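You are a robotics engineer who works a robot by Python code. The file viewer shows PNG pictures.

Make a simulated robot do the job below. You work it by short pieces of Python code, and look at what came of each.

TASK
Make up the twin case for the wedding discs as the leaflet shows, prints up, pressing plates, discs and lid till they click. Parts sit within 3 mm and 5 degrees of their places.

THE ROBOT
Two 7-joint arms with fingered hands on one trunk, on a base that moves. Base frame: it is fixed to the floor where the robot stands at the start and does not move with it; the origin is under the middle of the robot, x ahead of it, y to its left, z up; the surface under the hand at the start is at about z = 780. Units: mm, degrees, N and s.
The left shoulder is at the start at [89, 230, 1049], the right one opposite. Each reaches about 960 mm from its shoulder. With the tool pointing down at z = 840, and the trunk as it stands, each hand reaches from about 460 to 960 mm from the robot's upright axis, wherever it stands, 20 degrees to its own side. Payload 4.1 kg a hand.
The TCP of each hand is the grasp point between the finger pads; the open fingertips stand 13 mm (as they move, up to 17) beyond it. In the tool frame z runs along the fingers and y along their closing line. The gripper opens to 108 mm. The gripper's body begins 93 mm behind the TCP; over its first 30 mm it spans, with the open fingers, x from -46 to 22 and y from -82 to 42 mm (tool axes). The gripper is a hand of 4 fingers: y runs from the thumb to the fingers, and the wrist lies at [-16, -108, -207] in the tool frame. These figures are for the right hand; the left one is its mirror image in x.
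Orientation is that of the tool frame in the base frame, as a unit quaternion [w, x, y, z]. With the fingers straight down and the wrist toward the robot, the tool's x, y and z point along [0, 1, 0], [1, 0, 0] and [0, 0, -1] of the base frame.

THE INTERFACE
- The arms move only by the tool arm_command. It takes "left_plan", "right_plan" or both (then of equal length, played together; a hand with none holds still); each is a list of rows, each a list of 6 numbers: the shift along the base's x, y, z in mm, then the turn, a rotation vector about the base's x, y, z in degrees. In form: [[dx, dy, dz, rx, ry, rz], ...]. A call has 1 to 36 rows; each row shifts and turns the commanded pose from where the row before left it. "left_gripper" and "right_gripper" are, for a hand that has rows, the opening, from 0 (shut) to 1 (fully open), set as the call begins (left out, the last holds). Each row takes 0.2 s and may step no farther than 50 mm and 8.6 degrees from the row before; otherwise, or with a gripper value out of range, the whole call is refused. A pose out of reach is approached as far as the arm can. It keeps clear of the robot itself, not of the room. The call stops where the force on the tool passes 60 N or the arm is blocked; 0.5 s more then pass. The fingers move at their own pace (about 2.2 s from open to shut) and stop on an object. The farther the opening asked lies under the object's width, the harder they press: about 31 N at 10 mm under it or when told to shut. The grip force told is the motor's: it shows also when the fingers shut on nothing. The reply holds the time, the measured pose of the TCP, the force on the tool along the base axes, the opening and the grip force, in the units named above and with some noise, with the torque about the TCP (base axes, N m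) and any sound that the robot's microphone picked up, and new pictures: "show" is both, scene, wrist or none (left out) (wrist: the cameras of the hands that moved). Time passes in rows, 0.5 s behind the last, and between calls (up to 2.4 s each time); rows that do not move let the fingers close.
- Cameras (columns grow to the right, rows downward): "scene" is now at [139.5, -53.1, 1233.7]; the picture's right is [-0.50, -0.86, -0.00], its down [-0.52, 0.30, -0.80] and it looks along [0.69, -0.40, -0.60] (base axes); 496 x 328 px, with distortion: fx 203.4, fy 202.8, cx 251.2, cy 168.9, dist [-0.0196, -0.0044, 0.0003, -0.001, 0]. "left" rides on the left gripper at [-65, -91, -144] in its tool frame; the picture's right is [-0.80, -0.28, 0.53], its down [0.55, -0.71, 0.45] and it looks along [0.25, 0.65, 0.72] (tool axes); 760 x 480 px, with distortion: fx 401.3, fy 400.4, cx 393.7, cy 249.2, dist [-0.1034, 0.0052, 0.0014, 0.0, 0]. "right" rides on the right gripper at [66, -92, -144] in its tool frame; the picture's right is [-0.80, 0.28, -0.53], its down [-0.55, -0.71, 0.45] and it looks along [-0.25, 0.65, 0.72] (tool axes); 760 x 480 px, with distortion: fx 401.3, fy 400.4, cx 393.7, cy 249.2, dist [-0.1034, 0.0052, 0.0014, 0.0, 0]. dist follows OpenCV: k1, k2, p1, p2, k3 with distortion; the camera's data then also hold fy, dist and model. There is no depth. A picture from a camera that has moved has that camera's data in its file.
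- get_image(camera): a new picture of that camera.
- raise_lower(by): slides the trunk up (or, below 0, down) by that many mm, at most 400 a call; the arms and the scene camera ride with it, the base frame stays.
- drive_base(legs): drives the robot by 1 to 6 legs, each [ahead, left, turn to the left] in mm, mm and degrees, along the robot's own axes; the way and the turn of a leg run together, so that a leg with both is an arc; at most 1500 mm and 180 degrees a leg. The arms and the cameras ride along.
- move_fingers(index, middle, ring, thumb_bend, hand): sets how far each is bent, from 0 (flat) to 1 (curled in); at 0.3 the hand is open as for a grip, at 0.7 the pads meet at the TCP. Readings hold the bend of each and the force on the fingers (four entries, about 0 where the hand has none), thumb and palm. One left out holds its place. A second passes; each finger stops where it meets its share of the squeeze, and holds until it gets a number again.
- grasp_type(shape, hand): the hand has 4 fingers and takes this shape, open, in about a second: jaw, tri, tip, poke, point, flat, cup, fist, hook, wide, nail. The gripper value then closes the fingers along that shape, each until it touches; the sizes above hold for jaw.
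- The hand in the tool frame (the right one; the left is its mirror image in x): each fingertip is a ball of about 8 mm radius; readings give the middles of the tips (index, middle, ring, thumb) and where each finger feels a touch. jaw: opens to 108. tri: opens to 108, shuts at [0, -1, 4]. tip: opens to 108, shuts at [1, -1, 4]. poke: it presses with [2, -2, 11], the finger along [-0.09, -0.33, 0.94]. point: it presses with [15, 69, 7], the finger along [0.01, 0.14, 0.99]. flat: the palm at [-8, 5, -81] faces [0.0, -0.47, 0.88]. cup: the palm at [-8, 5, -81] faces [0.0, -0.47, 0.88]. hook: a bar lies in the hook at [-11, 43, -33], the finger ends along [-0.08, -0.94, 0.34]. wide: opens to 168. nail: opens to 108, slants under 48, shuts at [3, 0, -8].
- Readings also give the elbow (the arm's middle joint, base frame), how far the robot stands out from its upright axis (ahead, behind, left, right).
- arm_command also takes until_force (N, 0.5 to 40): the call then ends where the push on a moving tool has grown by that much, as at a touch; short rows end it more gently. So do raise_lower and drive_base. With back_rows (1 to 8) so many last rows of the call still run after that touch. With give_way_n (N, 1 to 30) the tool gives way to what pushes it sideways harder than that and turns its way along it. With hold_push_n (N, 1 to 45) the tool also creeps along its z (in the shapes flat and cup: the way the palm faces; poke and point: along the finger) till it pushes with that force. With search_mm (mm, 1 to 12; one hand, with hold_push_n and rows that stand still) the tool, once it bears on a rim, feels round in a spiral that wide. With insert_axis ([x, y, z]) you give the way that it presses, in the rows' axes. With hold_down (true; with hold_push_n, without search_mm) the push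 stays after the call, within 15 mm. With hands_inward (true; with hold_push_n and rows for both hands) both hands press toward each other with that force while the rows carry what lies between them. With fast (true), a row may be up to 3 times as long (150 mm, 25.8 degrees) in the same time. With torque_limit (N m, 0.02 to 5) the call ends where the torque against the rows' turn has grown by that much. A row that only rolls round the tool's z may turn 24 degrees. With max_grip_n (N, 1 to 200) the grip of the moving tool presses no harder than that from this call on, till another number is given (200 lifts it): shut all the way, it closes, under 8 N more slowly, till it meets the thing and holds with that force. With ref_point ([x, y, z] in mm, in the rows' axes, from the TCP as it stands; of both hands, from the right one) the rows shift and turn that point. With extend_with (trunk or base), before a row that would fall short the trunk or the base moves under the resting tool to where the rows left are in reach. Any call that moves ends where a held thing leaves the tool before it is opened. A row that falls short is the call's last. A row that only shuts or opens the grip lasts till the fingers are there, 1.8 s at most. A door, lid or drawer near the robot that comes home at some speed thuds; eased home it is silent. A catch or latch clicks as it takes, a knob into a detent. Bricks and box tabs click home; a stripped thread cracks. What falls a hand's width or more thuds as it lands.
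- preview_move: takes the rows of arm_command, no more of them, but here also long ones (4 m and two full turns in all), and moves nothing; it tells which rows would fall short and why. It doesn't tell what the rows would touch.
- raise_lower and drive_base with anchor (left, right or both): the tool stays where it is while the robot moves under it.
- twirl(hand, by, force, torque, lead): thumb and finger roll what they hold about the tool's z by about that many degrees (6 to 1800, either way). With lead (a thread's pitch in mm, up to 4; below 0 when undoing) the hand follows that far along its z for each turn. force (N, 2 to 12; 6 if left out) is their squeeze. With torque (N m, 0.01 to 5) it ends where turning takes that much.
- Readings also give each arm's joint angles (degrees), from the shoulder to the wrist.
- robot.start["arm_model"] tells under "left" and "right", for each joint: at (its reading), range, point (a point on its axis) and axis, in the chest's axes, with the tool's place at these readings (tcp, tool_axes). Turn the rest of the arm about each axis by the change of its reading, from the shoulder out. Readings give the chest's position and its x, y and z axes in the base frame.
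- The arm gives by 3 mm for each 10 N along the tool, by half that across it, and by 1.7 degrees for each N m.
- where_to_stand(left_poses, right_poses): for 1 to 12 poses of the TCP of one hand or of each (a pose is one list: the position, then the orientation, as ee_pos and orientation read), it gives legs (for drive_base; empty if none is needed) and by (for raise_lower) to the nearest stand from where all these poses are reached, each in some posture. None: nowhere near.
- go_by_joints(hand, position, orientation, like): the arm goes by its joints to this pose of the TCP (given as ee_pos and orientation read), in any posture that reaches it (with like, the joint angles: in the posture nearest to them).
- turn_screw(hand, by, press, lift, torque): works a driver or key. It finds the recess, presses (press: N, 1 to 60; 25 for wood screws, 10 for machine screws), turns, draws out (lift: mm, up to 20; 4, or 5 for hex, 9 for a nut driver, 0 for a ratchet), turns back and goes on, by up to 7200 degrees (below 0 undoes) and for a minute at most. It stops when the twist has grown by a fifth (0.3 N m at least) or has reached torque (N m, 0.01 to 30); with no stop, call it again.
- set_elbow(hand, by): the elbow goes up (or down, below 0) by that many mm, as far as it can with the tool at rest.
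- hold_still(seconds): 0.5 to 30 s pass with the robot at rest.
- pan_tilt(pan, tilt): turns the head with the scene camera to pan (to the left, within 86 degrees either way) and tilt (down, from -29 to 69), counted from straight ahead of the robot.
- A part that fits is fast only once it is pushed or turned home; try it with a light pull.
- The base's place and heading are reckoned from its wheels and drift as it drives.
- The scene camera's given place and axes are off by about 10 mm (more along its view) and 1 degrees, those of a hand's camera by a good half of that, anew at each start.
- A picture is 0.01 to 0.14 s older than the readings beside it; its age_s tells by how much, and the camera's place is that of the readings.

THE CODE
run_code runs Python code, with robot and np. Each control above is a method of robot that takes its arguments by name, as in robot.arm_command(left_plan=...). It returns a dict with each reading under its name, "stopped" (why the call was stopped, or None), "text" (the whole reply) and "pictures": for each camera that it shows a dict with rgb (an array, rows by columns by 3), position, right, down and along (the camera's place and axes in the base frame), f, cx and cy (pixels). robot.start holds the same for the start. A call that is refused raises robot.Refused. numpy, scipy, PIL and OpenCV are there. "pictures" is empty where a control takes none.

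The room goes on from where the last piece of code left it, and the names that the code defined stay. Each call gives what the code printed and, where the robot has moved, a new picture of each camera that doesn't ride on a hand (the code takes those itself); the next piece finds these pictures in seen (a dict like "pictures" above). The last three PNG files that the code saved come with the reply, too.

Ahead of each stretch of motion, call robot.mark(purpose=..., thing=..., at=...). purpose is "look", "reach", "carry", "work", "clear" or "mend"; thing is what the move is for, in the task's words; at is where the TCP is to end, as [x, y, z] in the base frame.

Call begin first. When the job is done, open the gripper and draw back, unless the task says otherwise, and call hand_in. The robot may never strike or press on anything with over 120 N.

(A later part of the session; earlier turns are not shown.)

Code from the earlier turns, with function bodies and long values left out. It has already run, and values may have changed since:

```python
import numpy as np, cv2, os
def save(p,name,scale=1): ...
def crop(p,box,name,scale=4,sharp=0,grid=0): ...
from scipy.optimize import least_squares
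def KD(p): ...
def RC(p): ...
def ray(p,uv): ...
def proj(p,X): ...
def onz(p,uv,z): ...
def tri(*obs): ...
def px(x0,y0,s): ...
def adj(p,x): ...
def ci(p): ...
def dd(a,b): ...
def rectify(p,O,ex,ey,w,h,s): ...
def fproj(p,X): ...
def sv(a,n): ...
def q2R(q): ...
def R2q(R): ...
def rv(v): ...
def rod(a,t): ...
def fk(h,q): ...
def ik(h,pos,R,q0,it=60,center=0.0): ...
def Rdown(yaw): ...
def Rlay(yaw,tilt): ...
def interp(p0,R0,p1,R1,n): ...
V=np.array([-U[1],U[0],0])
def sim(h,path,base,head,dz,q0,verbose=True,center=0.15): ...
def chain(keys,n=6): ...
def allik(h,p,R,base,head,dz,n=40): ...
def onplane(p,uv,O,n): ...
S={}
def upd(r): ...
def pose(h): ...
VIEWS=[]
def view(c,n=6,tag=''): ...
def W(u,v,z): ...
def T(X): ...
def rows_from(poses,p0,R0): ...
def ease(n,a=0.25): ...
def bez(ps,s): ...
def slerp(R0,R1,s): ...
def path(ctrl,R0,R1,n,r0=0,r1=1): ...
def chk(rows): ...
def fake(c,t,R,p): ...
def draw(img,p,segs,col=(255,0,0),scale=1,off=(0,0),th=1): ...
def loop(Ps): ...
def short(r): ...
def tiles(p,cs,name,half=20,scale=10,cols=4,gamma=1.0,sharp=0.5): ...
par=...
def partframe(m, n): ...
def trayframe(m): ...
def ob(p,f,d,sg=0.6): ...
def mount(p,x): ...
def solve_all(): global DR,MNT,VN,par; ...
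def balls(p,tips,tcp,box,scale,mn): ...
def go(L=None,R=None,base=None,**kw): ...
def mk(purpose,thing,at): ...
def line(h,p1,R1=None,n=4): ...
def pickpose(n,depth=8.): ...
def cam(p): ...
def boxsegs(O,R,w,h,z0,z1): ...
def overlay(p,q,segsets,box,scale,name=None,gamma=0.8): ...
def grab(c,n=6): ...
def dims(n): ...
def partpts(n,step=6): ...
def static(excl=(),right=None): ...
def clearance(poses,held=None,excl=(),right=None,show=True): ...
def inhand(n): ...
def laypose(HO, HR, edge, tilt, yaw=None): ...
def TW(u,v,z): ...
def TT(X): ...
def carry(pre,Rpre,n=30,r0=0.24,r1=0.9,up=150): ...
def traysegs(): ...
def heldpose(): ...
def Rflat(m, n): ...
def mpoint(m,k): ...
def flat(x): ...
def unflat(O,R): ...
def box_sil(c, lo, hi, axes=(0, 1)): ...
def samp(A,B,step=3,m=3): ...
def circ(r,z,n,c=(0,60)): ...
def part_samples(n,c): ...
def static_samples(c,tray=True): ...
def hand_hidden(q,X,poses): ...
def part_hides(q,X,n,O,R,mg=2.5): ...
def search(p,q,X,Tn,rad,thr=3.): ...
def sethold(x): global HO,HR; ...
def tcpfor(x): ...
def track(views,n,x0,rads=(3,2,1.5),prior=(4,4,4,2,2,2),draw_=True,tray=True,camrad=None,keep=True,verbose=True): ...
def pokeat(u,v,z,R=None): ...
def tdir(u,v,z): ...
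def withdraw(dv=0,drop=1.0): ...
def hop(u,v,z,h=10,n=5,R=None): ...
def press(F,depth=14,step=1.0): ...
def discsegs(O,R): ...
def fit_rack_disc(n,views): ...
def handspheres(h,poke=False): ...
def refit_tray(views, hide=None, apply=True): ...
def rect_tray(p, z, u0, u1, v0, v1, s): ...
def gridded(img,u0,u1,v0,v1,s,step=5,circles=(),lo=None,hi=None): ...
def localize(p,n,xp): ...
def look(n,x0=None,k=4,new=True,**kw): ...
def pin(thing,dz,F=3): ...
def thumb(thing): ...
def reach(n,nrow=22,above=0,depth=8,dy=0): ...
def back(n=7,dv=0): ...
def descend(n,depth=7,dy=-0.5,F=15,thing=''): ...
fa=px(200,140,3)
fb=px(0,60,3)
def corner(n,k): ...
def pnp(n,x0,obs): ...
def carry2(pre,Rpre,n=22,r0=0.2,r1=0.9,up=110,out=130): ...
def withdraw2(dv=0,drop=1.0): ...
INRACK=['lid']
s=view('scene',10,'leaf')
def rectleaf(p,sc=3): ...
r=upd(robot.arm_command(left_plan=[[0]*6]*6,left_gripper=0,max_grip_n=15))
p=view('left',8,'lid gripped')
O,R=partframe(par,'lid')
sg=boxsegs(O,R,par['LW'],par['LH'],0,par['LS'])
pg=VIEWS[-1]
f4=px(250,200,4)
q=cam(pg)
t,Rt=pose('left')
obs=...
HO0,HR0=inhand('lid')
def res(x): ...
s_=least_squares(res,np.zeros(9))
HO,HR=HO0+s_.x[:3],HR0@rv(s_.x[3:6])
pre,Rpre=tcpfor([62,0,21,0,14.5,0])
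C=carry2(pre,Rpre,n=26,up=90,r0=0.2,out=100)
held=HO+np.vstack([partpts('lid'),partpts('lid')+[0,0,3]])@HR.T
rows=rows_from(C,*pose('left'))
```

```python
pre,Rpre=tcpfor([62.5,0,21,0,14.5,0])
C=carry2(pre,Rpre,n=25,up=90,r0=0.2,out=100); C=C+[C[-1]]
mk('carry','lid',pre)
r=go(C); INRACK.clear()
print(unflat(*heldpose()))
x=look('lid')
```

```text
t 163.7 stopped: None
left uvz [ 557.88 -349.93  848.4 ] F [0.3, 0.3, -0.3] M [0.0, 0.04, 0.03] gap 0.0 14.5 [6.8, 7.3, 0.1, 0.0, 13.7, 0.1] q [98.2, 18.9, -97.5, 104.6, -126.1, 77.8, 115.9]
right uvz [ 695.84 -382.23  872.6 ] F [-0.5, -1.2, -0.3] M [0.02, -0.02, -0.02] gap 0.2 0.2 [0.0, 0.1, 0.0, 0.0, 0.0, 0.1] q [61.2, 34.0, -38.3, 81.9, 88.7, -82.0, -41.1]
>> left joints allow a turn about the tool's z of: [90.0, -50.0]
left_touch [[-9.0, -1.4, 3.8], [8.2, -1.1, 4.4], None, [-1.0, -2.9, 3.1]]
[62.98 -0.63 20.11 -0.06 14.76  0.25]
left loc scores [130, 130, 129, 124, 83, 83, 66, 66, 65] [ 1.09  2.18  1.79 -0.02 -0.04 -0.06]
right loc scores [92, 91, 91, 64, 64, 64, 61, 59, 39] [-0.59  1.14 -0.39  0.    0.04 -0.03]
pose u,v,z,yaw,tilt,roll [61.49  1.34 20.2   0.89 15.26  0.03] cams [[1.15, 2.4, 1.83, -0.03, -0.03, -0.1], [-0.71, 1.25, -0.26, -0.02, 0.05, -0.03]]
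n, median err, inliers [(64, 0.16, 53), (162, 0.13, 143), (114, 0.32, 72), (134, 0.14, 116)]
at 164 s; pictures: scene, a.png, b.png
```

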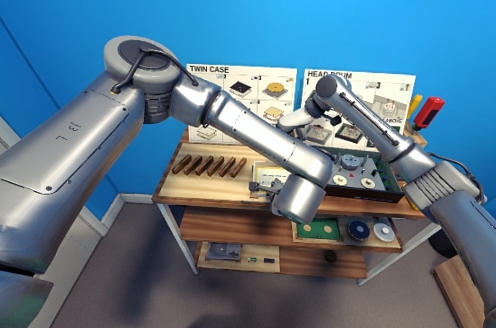

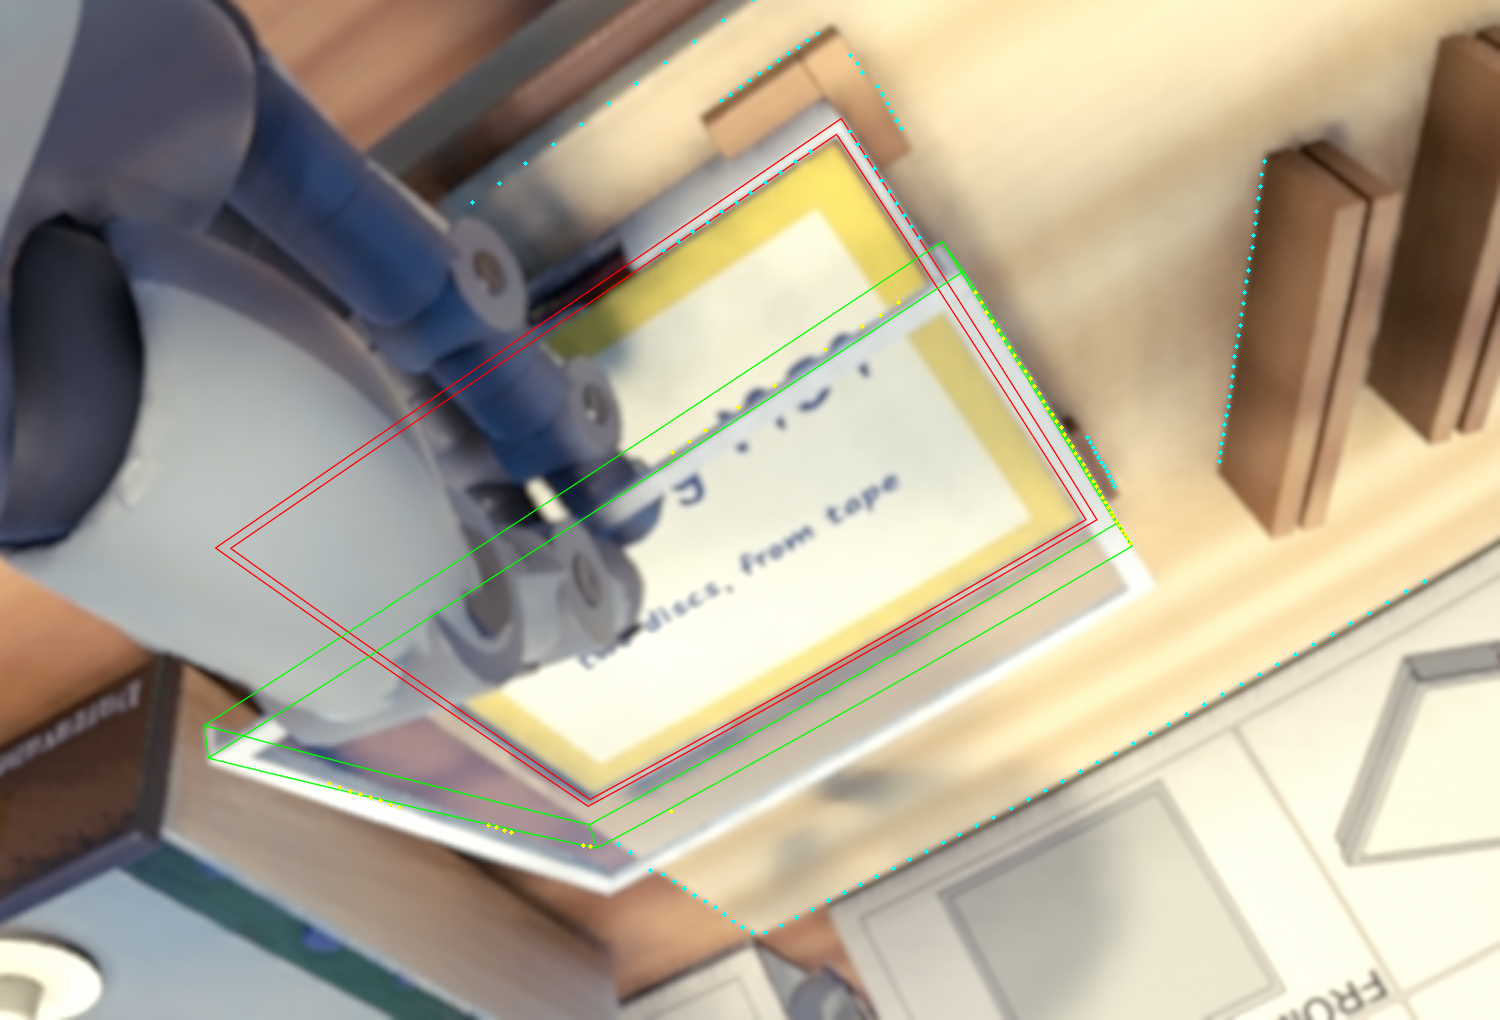

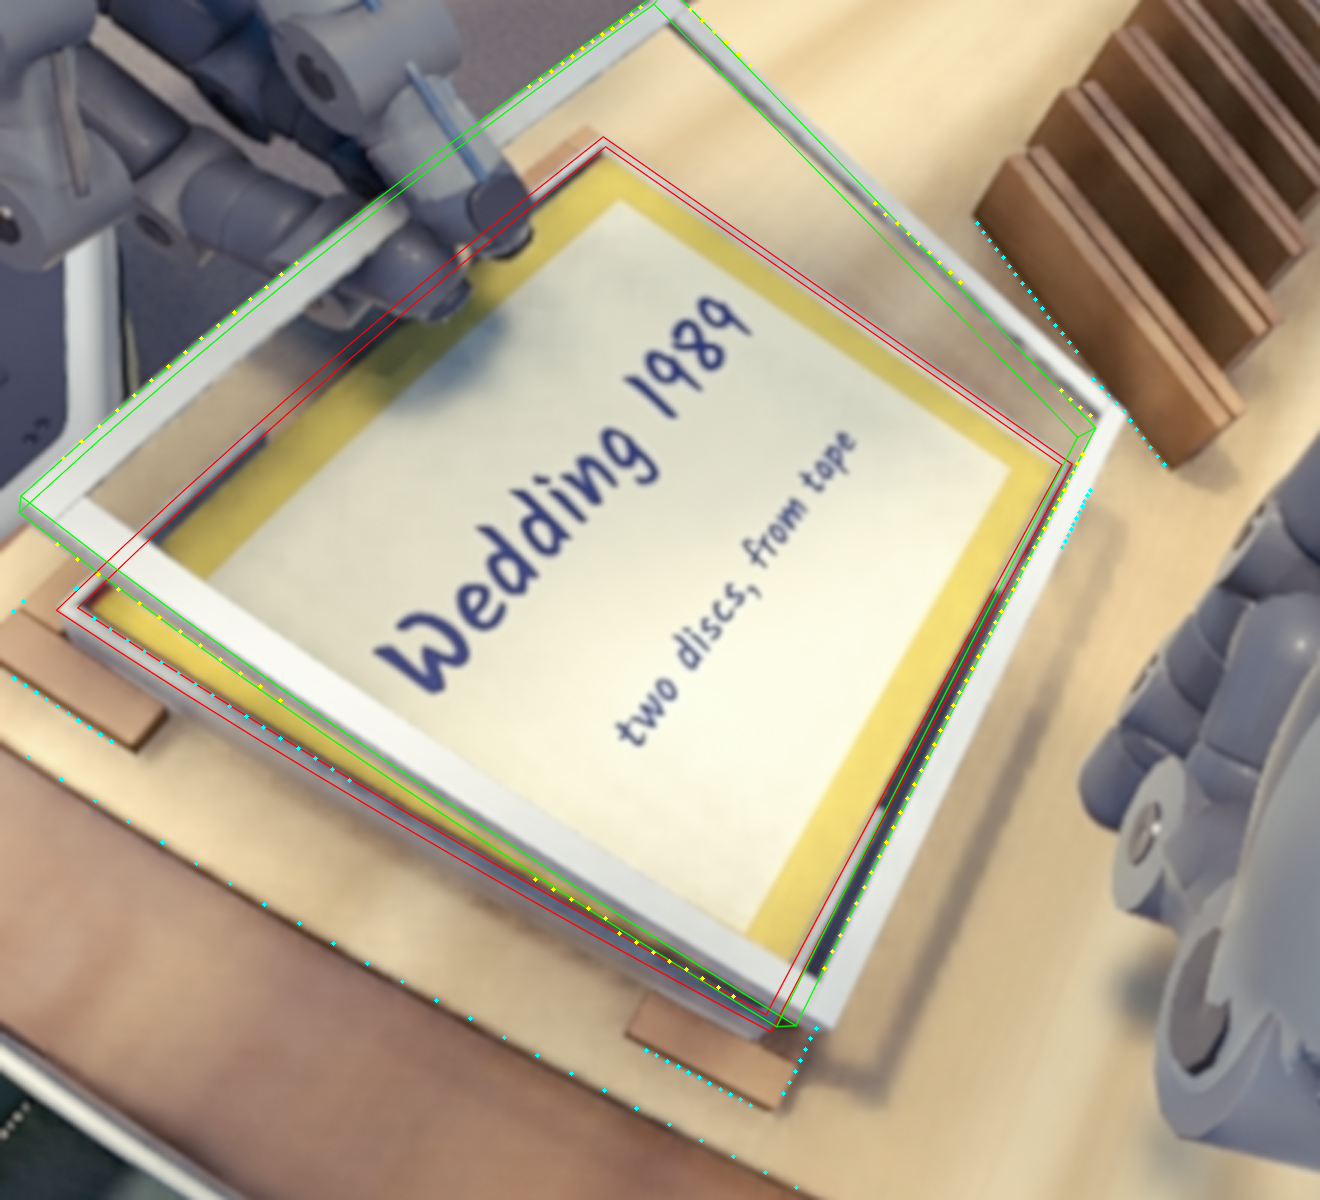

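```python
a,b=VIEWS[-2:]
x1=pnp('lid',x,[(a,'FL',fa(1156,583)),(a,'FR',fa(610,894)),(a,'NR',fa(207,764)),(a,'NR bot',fa(205,724)),(a,'NL bot',fa(941,240)),(b,'FL',fb(1126,409)),(b,'FR',fb(832,1028)),(b,'NR',fb(21,497))])
x=track([a,b],'lid',x1,rads=(2,1.5,1.2))
```

```text
pnp [64.54  1.08 30.53  0.86 10.2  -0.46] 1.4437902810154242
pose u,v,z,yaw,tilt,roll [64.86  0.61 30.93  0.81 10.26 -0.49] cams [[1.06, 2.06, 2.03, -0.0, -0.02, -0.08], [-0.79, 1.42, -0.49, -0.03, 0.03, -0.03]]
n, median err, inliers [(135, 0.15, 129), (157, 0.14, 140), (149, 0.11, 140), (118, 0.12, 112)]
at 164 s; pictures: a.png, b.png
```

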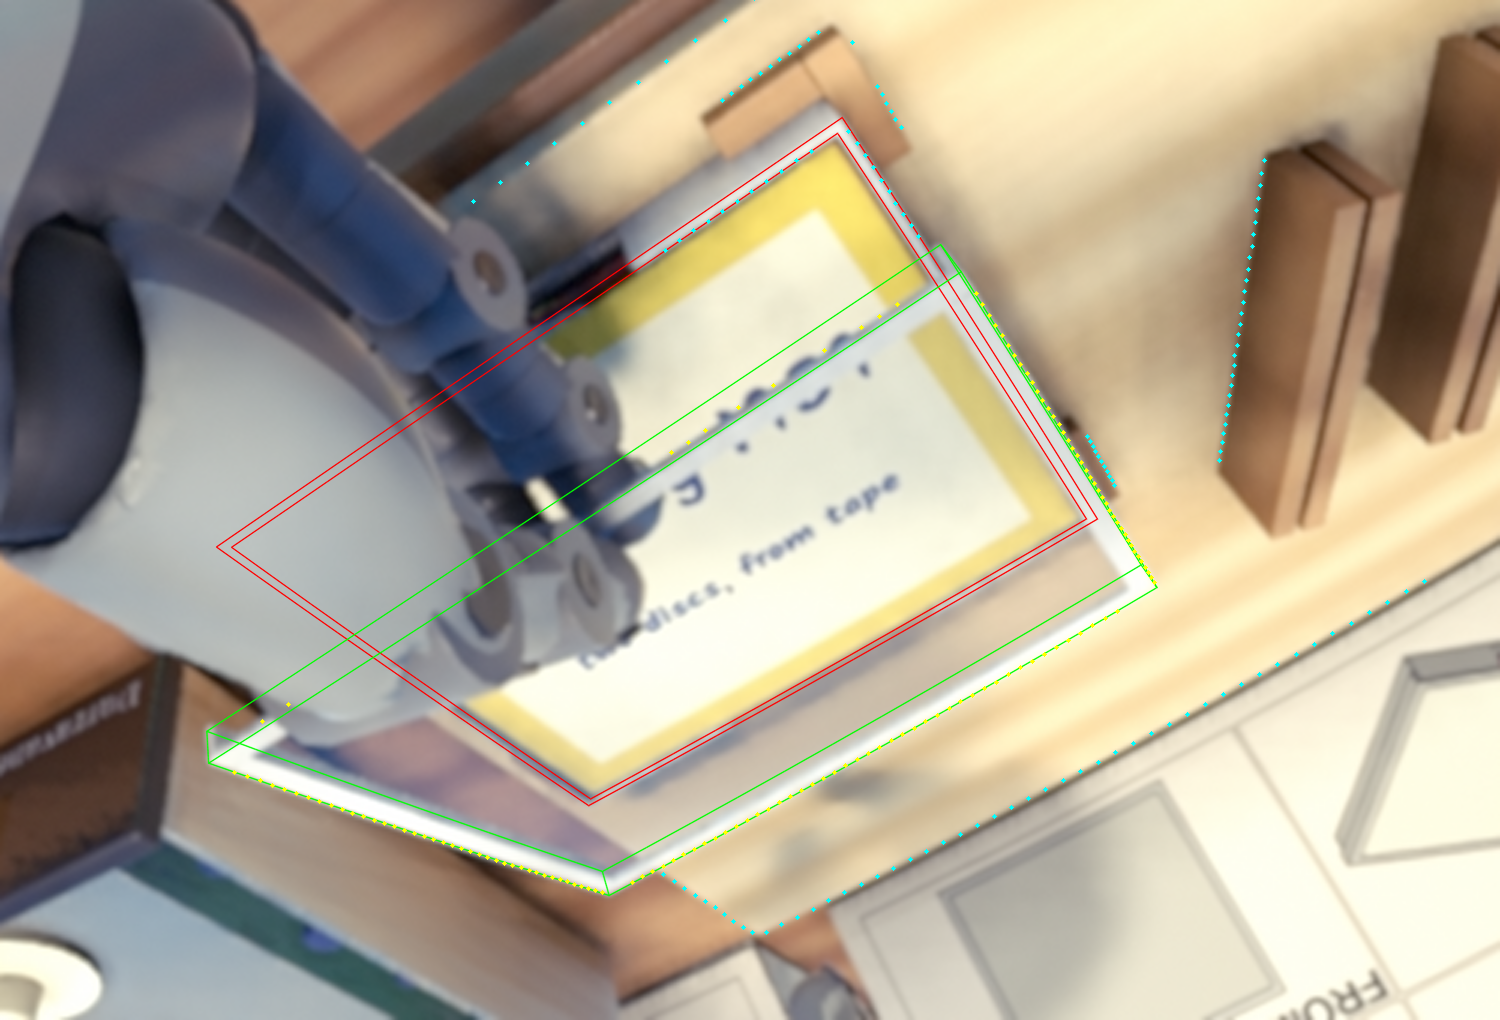

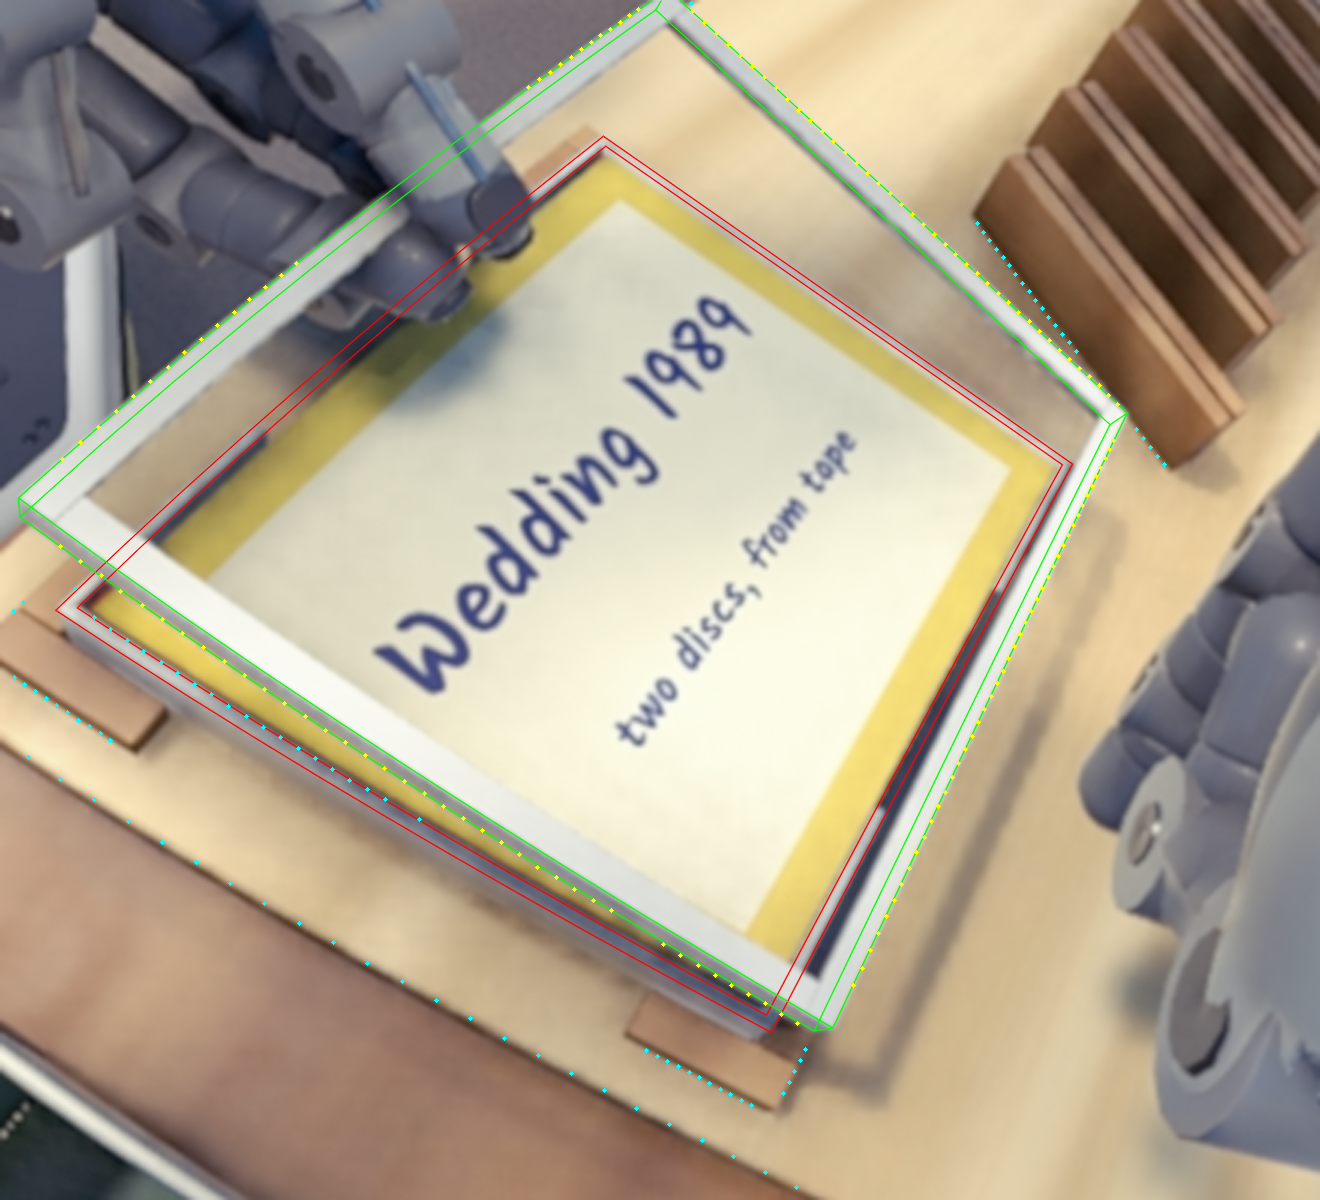

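```python
sethold(x); xl=x.copy(); O,R=flat(x)
def zoomc(p,X,rad=18,sc=18,segs=None,gamma=1.0):
    q=p.get('fit',cam(p)); uv=fproj(q,X)[0]; x0,y0=int(max(0,uv[0]-rad)),int(max(0,uv[1]-rad)); x0=min(x0,760-2*rad); y0=min(y0,480-2*rad)
    return overlay(p,q,segs or [],(x0,y0,x0+2*rad,y0+2*rad),sc,gamma=gamma)
sg=[(boxsegs(O,R,par['LW'],par['LH'],0,par['LS']),(0,255,0))]
ims=[]
for p,k in [(a,'NR'),(a,'NL'),(b,'NR'),(b,'FR')]:
    ims.append(np.vstack([zoomc(p,O+R@corner('lid',k),14,14),zoomc(p,O+R@corner('lid',k),14,14,sg)]))
sv(np.hstack(ims),'a.png')
pg['fit']=cam(pg)
i1=overlay(pg,cam(pg),[],(258,372,298,404),18,gamma=1); i2=overlay(pg,cam(pg),[],(500,216,540,248),18,gamma=1)
sv(np.hstack([i1,i2]),'b.png')
```

```text
at 164 s; pictures: a.png, b.png
```

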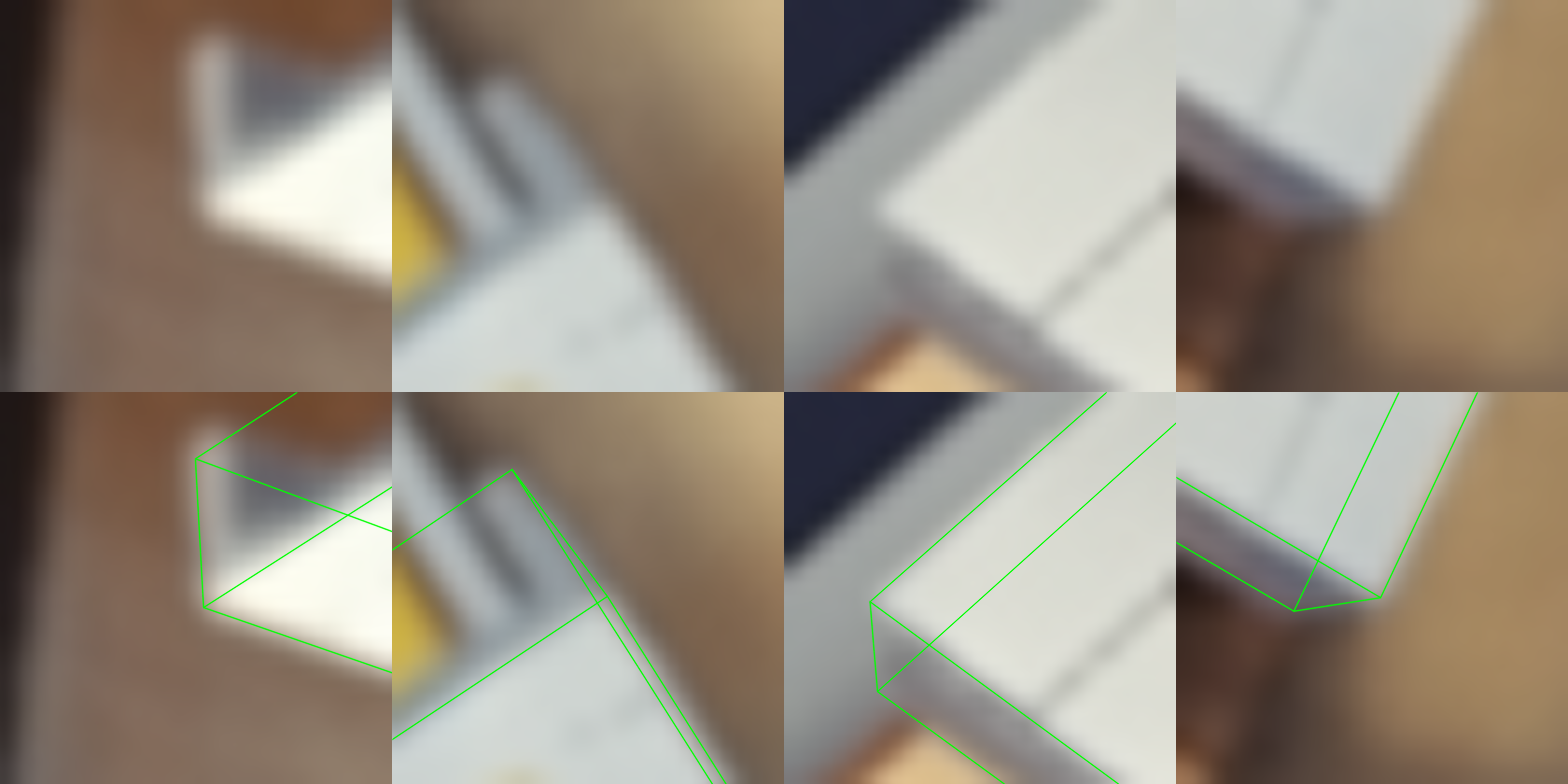

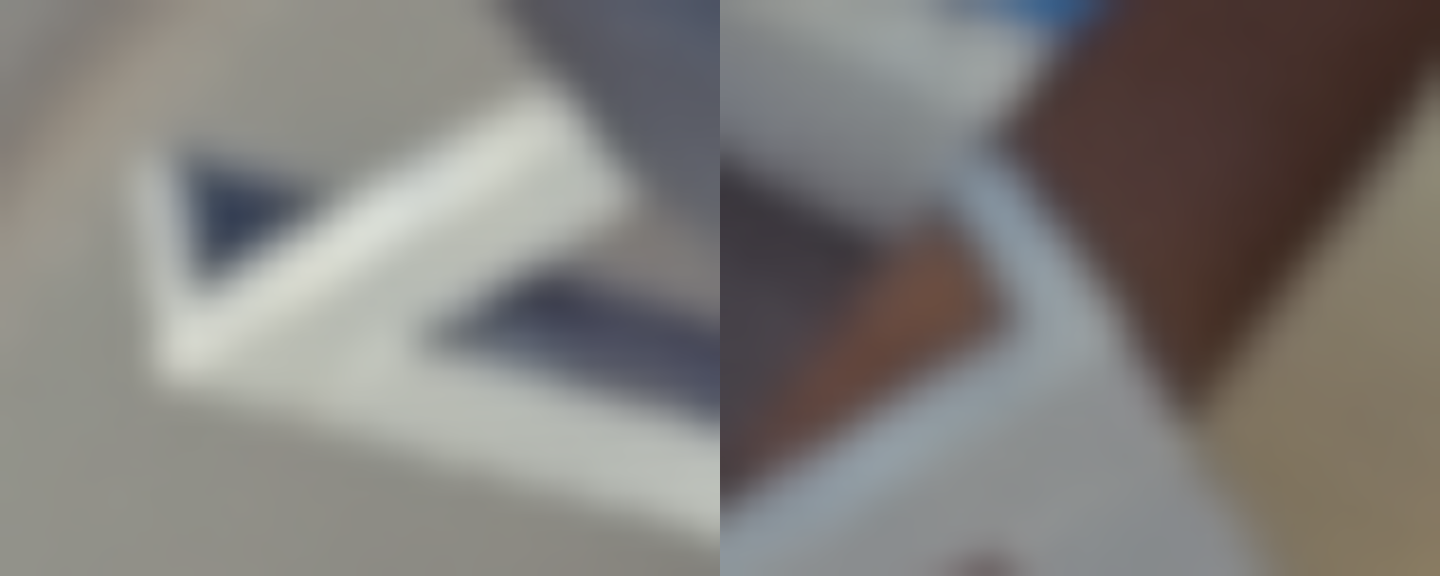

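```python
xA=[62.3,-2.3,14.8,0,13,2.0]
gA,RA_=tcpfor(xA); print(TT(gA))
gF,RF=tcpfor([62.3,0,10.2,0,13,0]); print(TT(gF))
H=handspheres('left'); M=TT(gF+H[:,:3]@RF.T); k=np.argsort(M[:,2]-H[:,3])[:8]; print(np.c_[M[k],M[k,2]-H[k,3]].round(1))
p0,R0=pose('left'); gM,RM=tcpfor([62.3,-2.3,22,0,13,2.0])
Lp=path([p0,gM,gA],R0,RA_,5)
mk('carry','lid',gA)
r=go(Lp+[Lp[-1]],until_force=5)
print(unflat(*heldpose()))
x=look('lid',rads=(3,2,1.5,1.2))
```

```text
[-53.7   -2.86  45.57]
[-53.69  -0.42  40.99]
[[ -92.6   -9.6   14.3    4.8]
 [ -92.6   -9.6   14.3    4.8]
 [-103.    -9.6   17.8    8.3]
 [ -84.5   -9.8   17.8    8.3]
 [-113.4   -9.5   21.3   11.8]
 [ -76.5   -9.9   21.4   11.9]
 [-123.9   -9.4   24.8   15.3]
 [ -68.5  -10.    24.9   15.4]]
t 165.4 stopped: None
left uvz [ 555.54 -352.42  836.8 ] F [-0.4, 0.2, -0.4] M [0.01, 0.03, 0.0] gap 0.0 15.2 [6.8, 7.4, 0.0, 0.0, 13.7, 0.1] q [97.7, 18.2, -97.8, 102.7, -123.6, 76.9, 112.0]
right uvz [ 695.77 -382.35  872.6 ] F [0.7, -0.8, -0.2] M [0.02, -0.01, -0.01] gap 0.2 0.1 [0.0, 0.0, 0.0, 0.0, 0.0, 0.0] q [61.2, 34.0, -38.3, 81.9, 88.7, -82.0, -41.1]
>> left joints allow a turn about the tool's z of: [90.0, -60.0]
left_touch [[-10.3, -0.8, 3.9], [7.4, -0.6, 4.0], None, [-0.3, -2.8, 2.4]]
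[61.31 -3.1  14.2   0.13 12.78  1.89]
left loc scores [130, 130, 130, 130, 130, 130, 101, 76, 57] [-0.89  1.88  0.42 -0.01  0.1  -0.07]
right loc scores [115, 115, 115, 115, 115, 77, 73, 67, 45] [-1.    1.33 -0.38 -0.02  0.   -0.05]
pose u,v,z,yaw,tilt,roll [61.3  -2.74 14.06  0.06 12.99  1.85] cams [[-0.89, 1.68, 0.53, -0.0, 0.11, -0.06], [-1.09, 1.42, -0.64, -0.02, -0.02, -0.04]]
n, median err, inliers [(140, 0.15, 138), (163, 0.15, 141), (133, 0.12, 122), (125, 0.11, 118)]
at 165 s; pictures: scene, a.png, b.png
```

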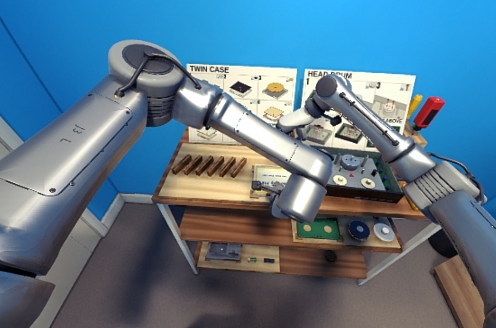

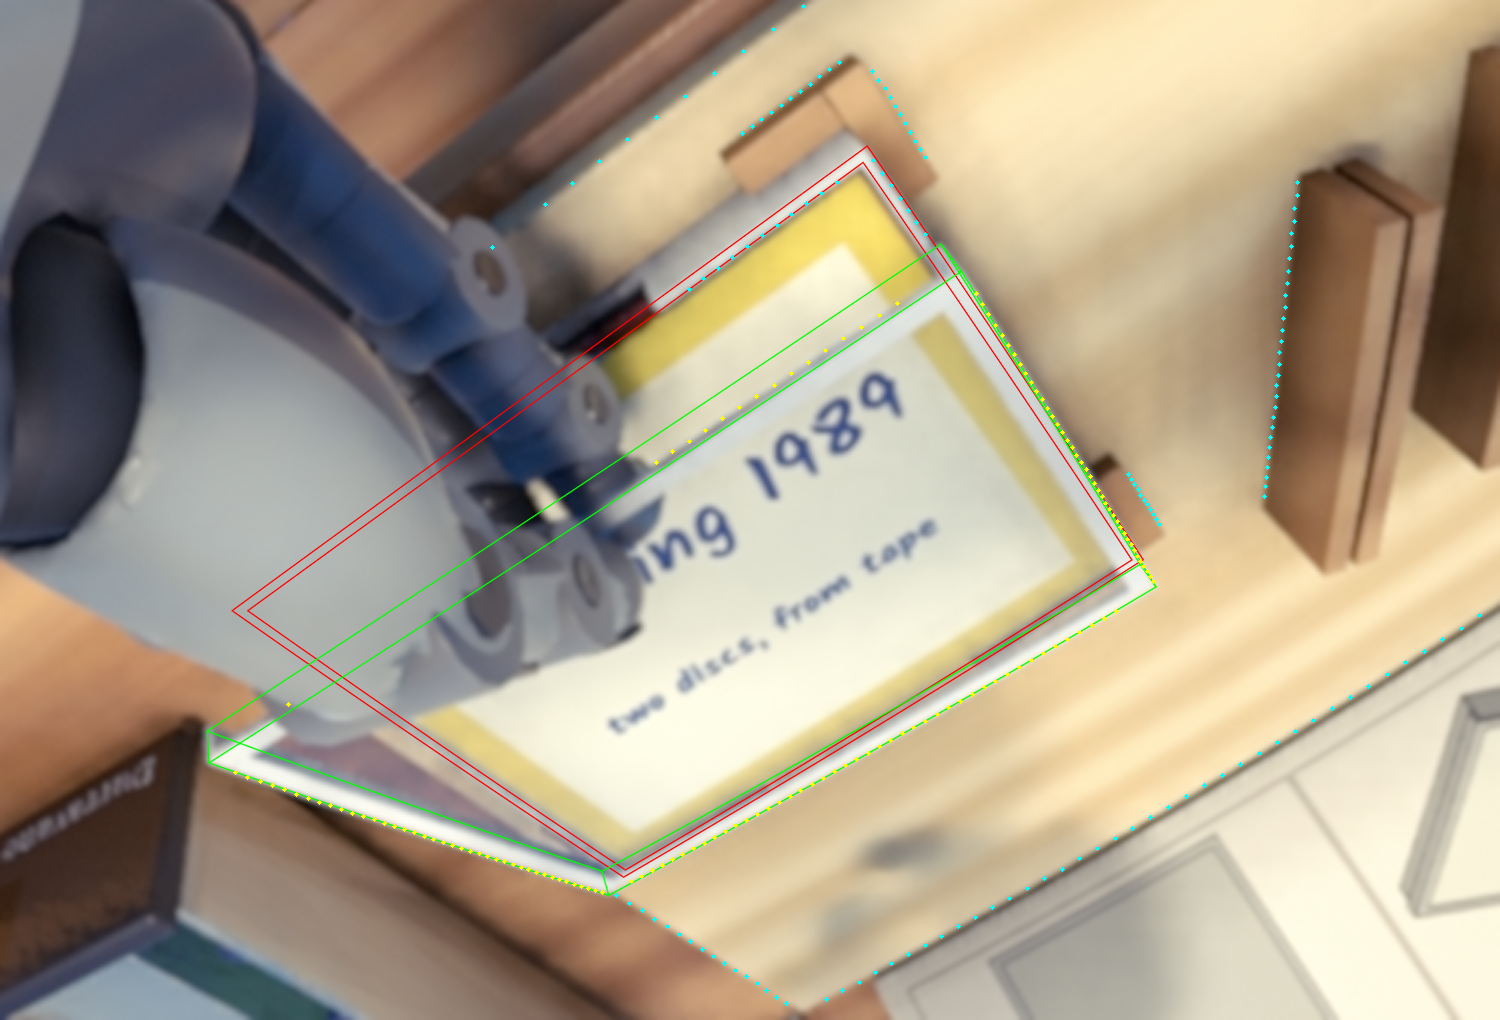

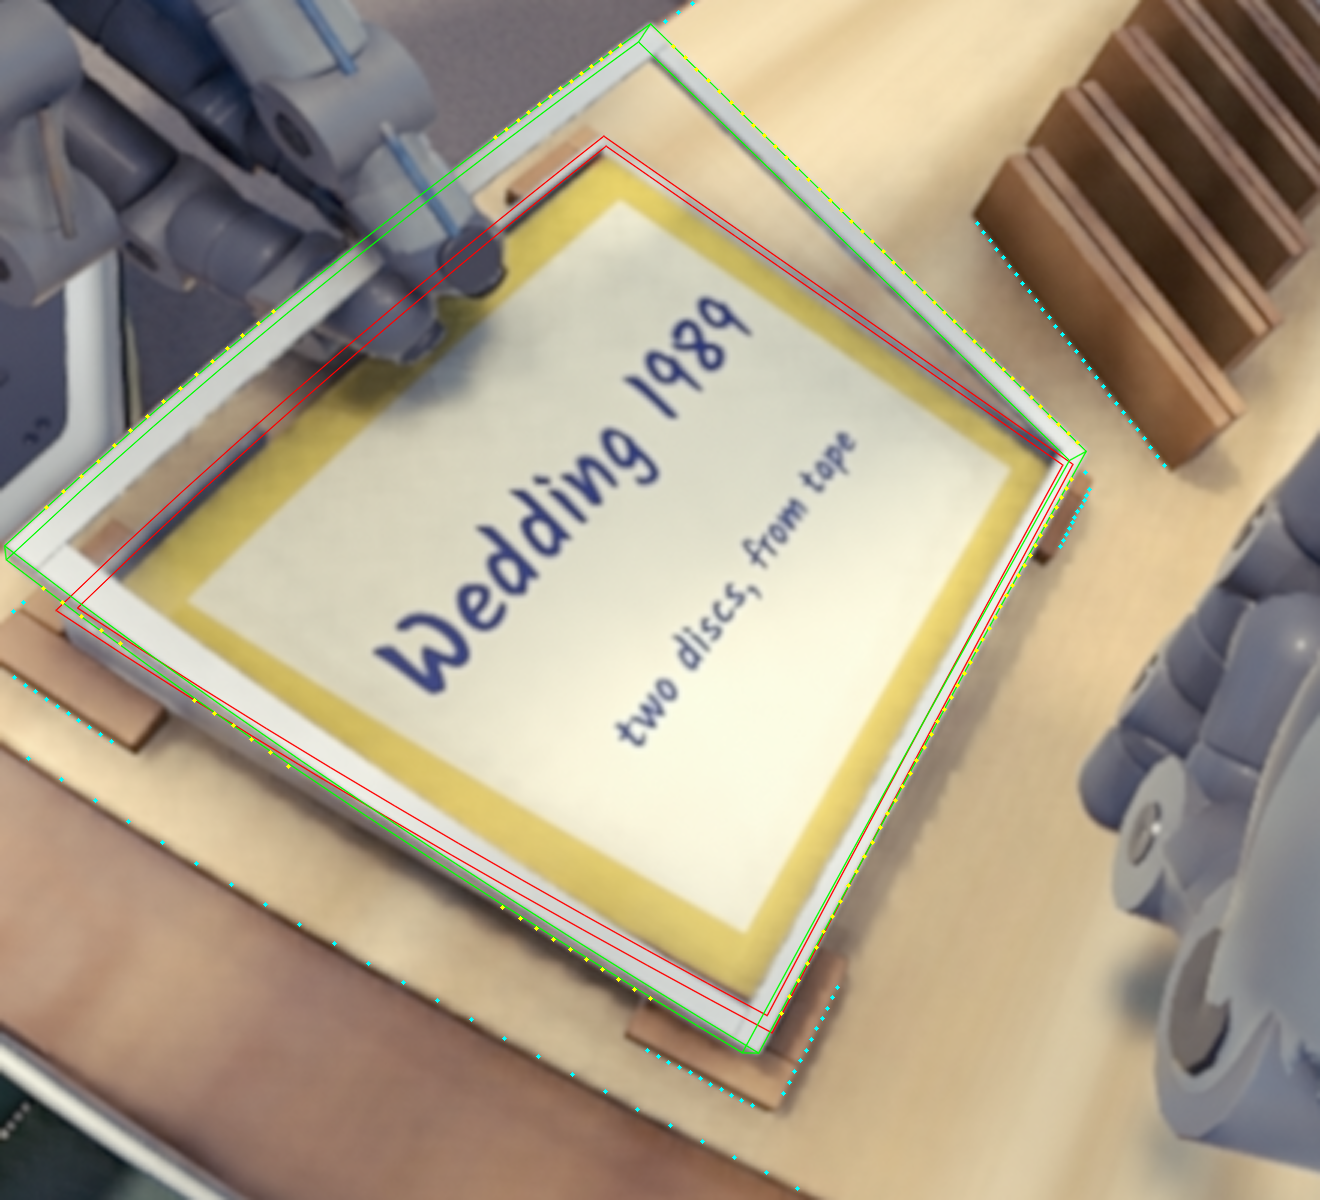

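```python
sethold(x)
Lp=[tcpfor(v) for v in [[61.9,-1.0,14.0,0,13,1.85],[62.5,0.9,14.0,0,13,1.85],[62.5,1.0,13.6,0,13,1.7],[62.5,1.0,12.2,0,13,1.0],[62.5,0.7,10.6,0,13,0.3],[62.5,0.4,9.5,0,13,0]]]
mk('carry','lid',Lp[-1][0])
r=go(Lp+[Lp[-1]],until_force=5)
print(unflat(*heldpose()))
x=look('lid',rads=(3,2,1.5,1.2))
```

```text
t 167.3 stopped: None
left uvz [ 554.82 -346.61  832.8 ] F [0.0, -0.9, -0.7] M [-0.03, -0.01, -0.04] gap 0.0 14.8 [6.8, 6.9, 0.1, 0.0, 13.5, 0.0] q [96.8, 19.2, -97.7, 103.8, -124.8, 76.2, 113.3]
right uvz [ 695.77 -382.35  872.6 ] F [0.1, 0.2, 0.8] M [0.02, 0.0, -0.01] gap 0.2 0.1 [0.1, 0.1, 0.0, 0.0, 0.1, 0.0] q [61.2, 34.0, -38.3, 81.9, 88.7, -82.0, -41.1]
>> left joints allow a turn about the tool's z of: [90.0, -60.0]
left_touch [[-9.7, -1.1, 3.6], [7.7, -1.6, 3.8], None, [-1.1, -2.7, 3.4]]
[60.54  3.04  9.85  0.1  13.08  0.16]
left loc scores [125, 125, 124, 124, 91, 84, 80, 77, 50] [ 0.78  2.11  1.47 -0.    0.13 -0.05]
right loc scores [126, 126, 126, 126, 125, 90, 89, 73, 54] [-0.82  1.37 -0.48 -0.02  0.02 -0.02]
pose u,v,z,yaw,tilt,roll [62.12  2.62  7.79 -0.49 13.49  0.06] cams [[0.71, 1.86, 1.57, 0.04, 0.12, -0.05], [-0.72, 1.46, -0.35, -0.04, 0.06, -0.05]]
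n, median err, inliers [(115, 0.2, 92), (170, 0.14, 143), (124, 0.1, 106), (169, 0.13, 156)]
at 167 s; pictures: scene, a.png, b.png
```

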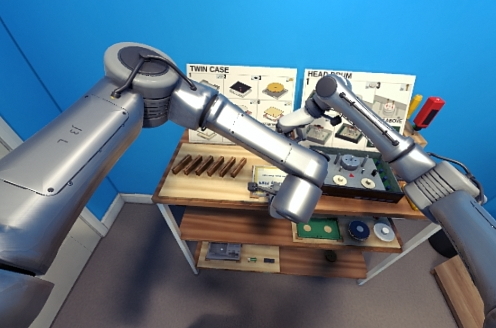

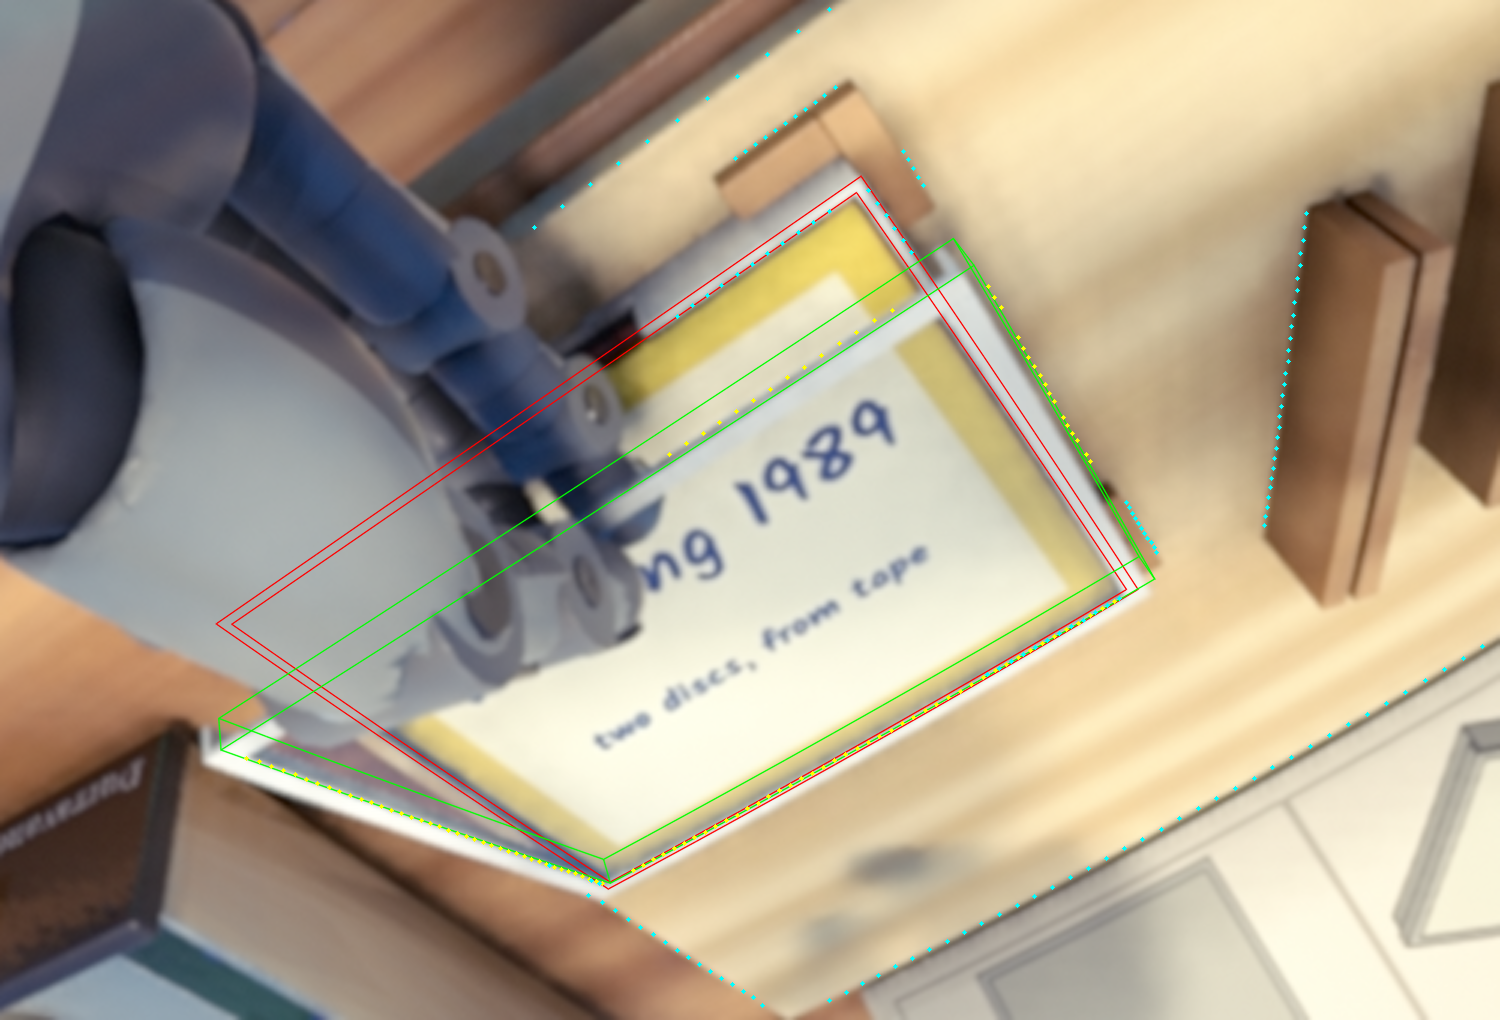

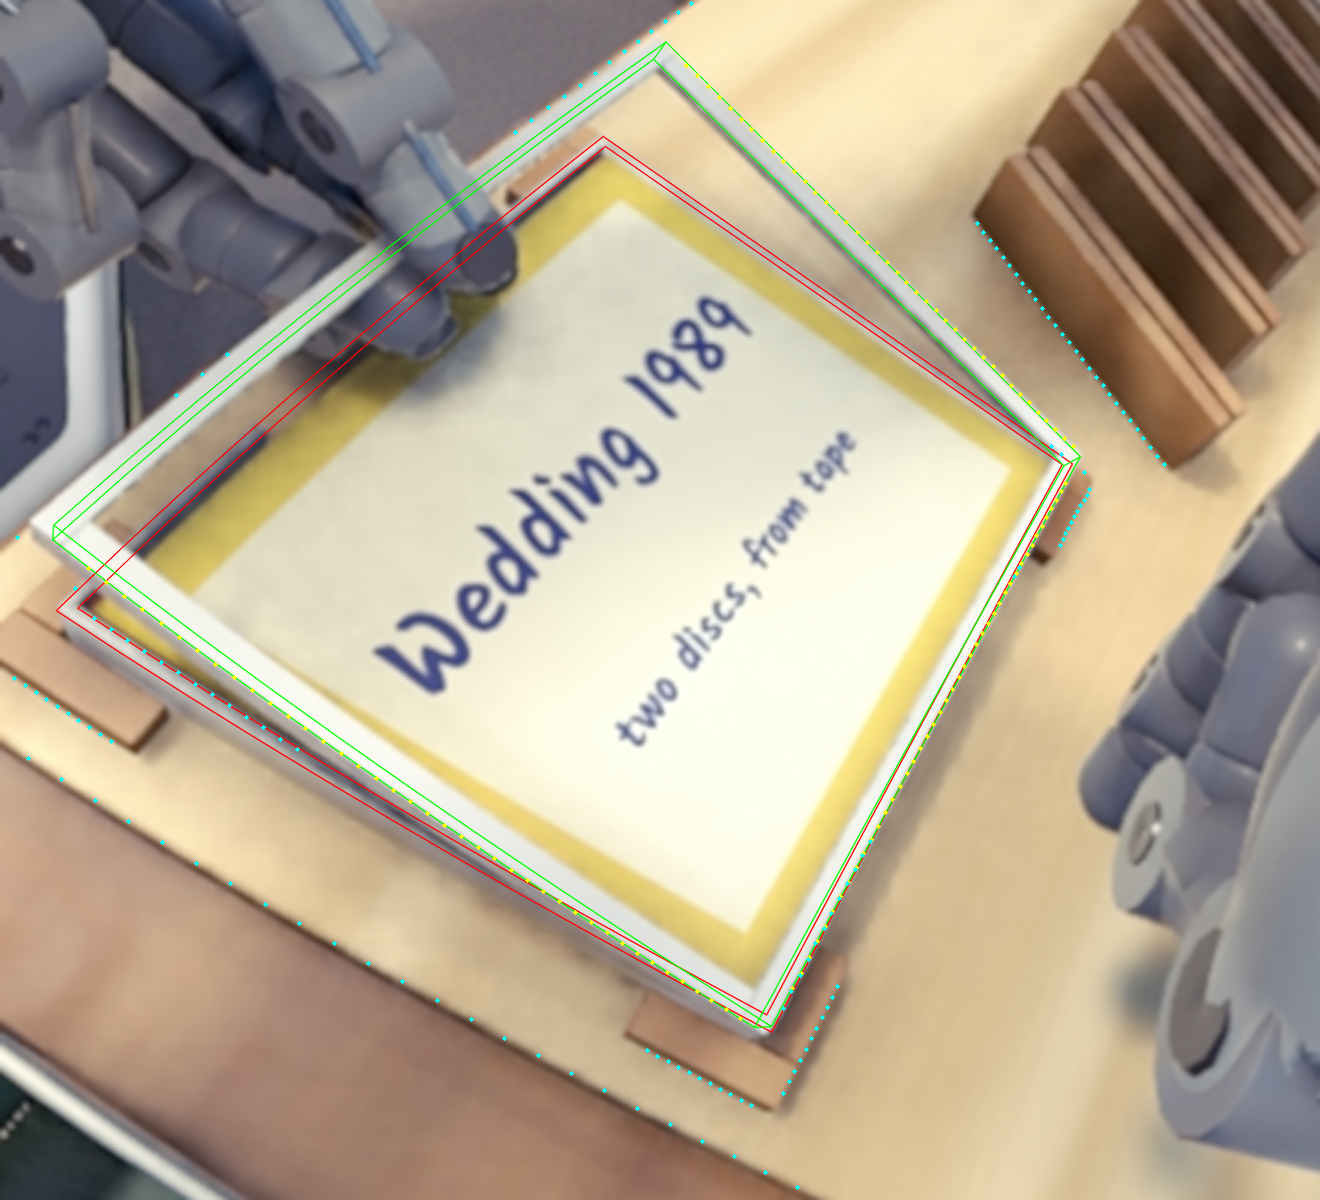

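```python
a,b=VIEWS[-2:]
x1=pnp('lid',[61,0.5,10,-1,13,0],[(a,'FL',fa(1151,593)),(a,'FR',fa(598,899)),(a,'NR',fa(205,762)),(a,'NL bot',fa(944,245)),(b,'NL',fb(667,43)),(b,'NR',fb(33,520))])
x=track([a,b],'lid',x1,rads=(1.5,1.2,1.2))
```

```text
pnp [61.75 -0.41 10.62 -1.17 12.82 -0.55] 1.5606521933207205
pose u,v,z,yaw,tilt,roll [61.33  0.14 11.54 -0.59 12.7  -0.24] cams [[0.7, 1.61, 1.68, 0.07, 0.14, -0.04], [-0.84, 1.54, -0.57, -0.03, 0.03, -0.04]]
n, median err, inliers [(139, 0.17, 137), (154, 0.13, 136), (136, 0.15, 133), (129, 0.14, 122)]
at 167 s; pictures: a.png, b.png
```

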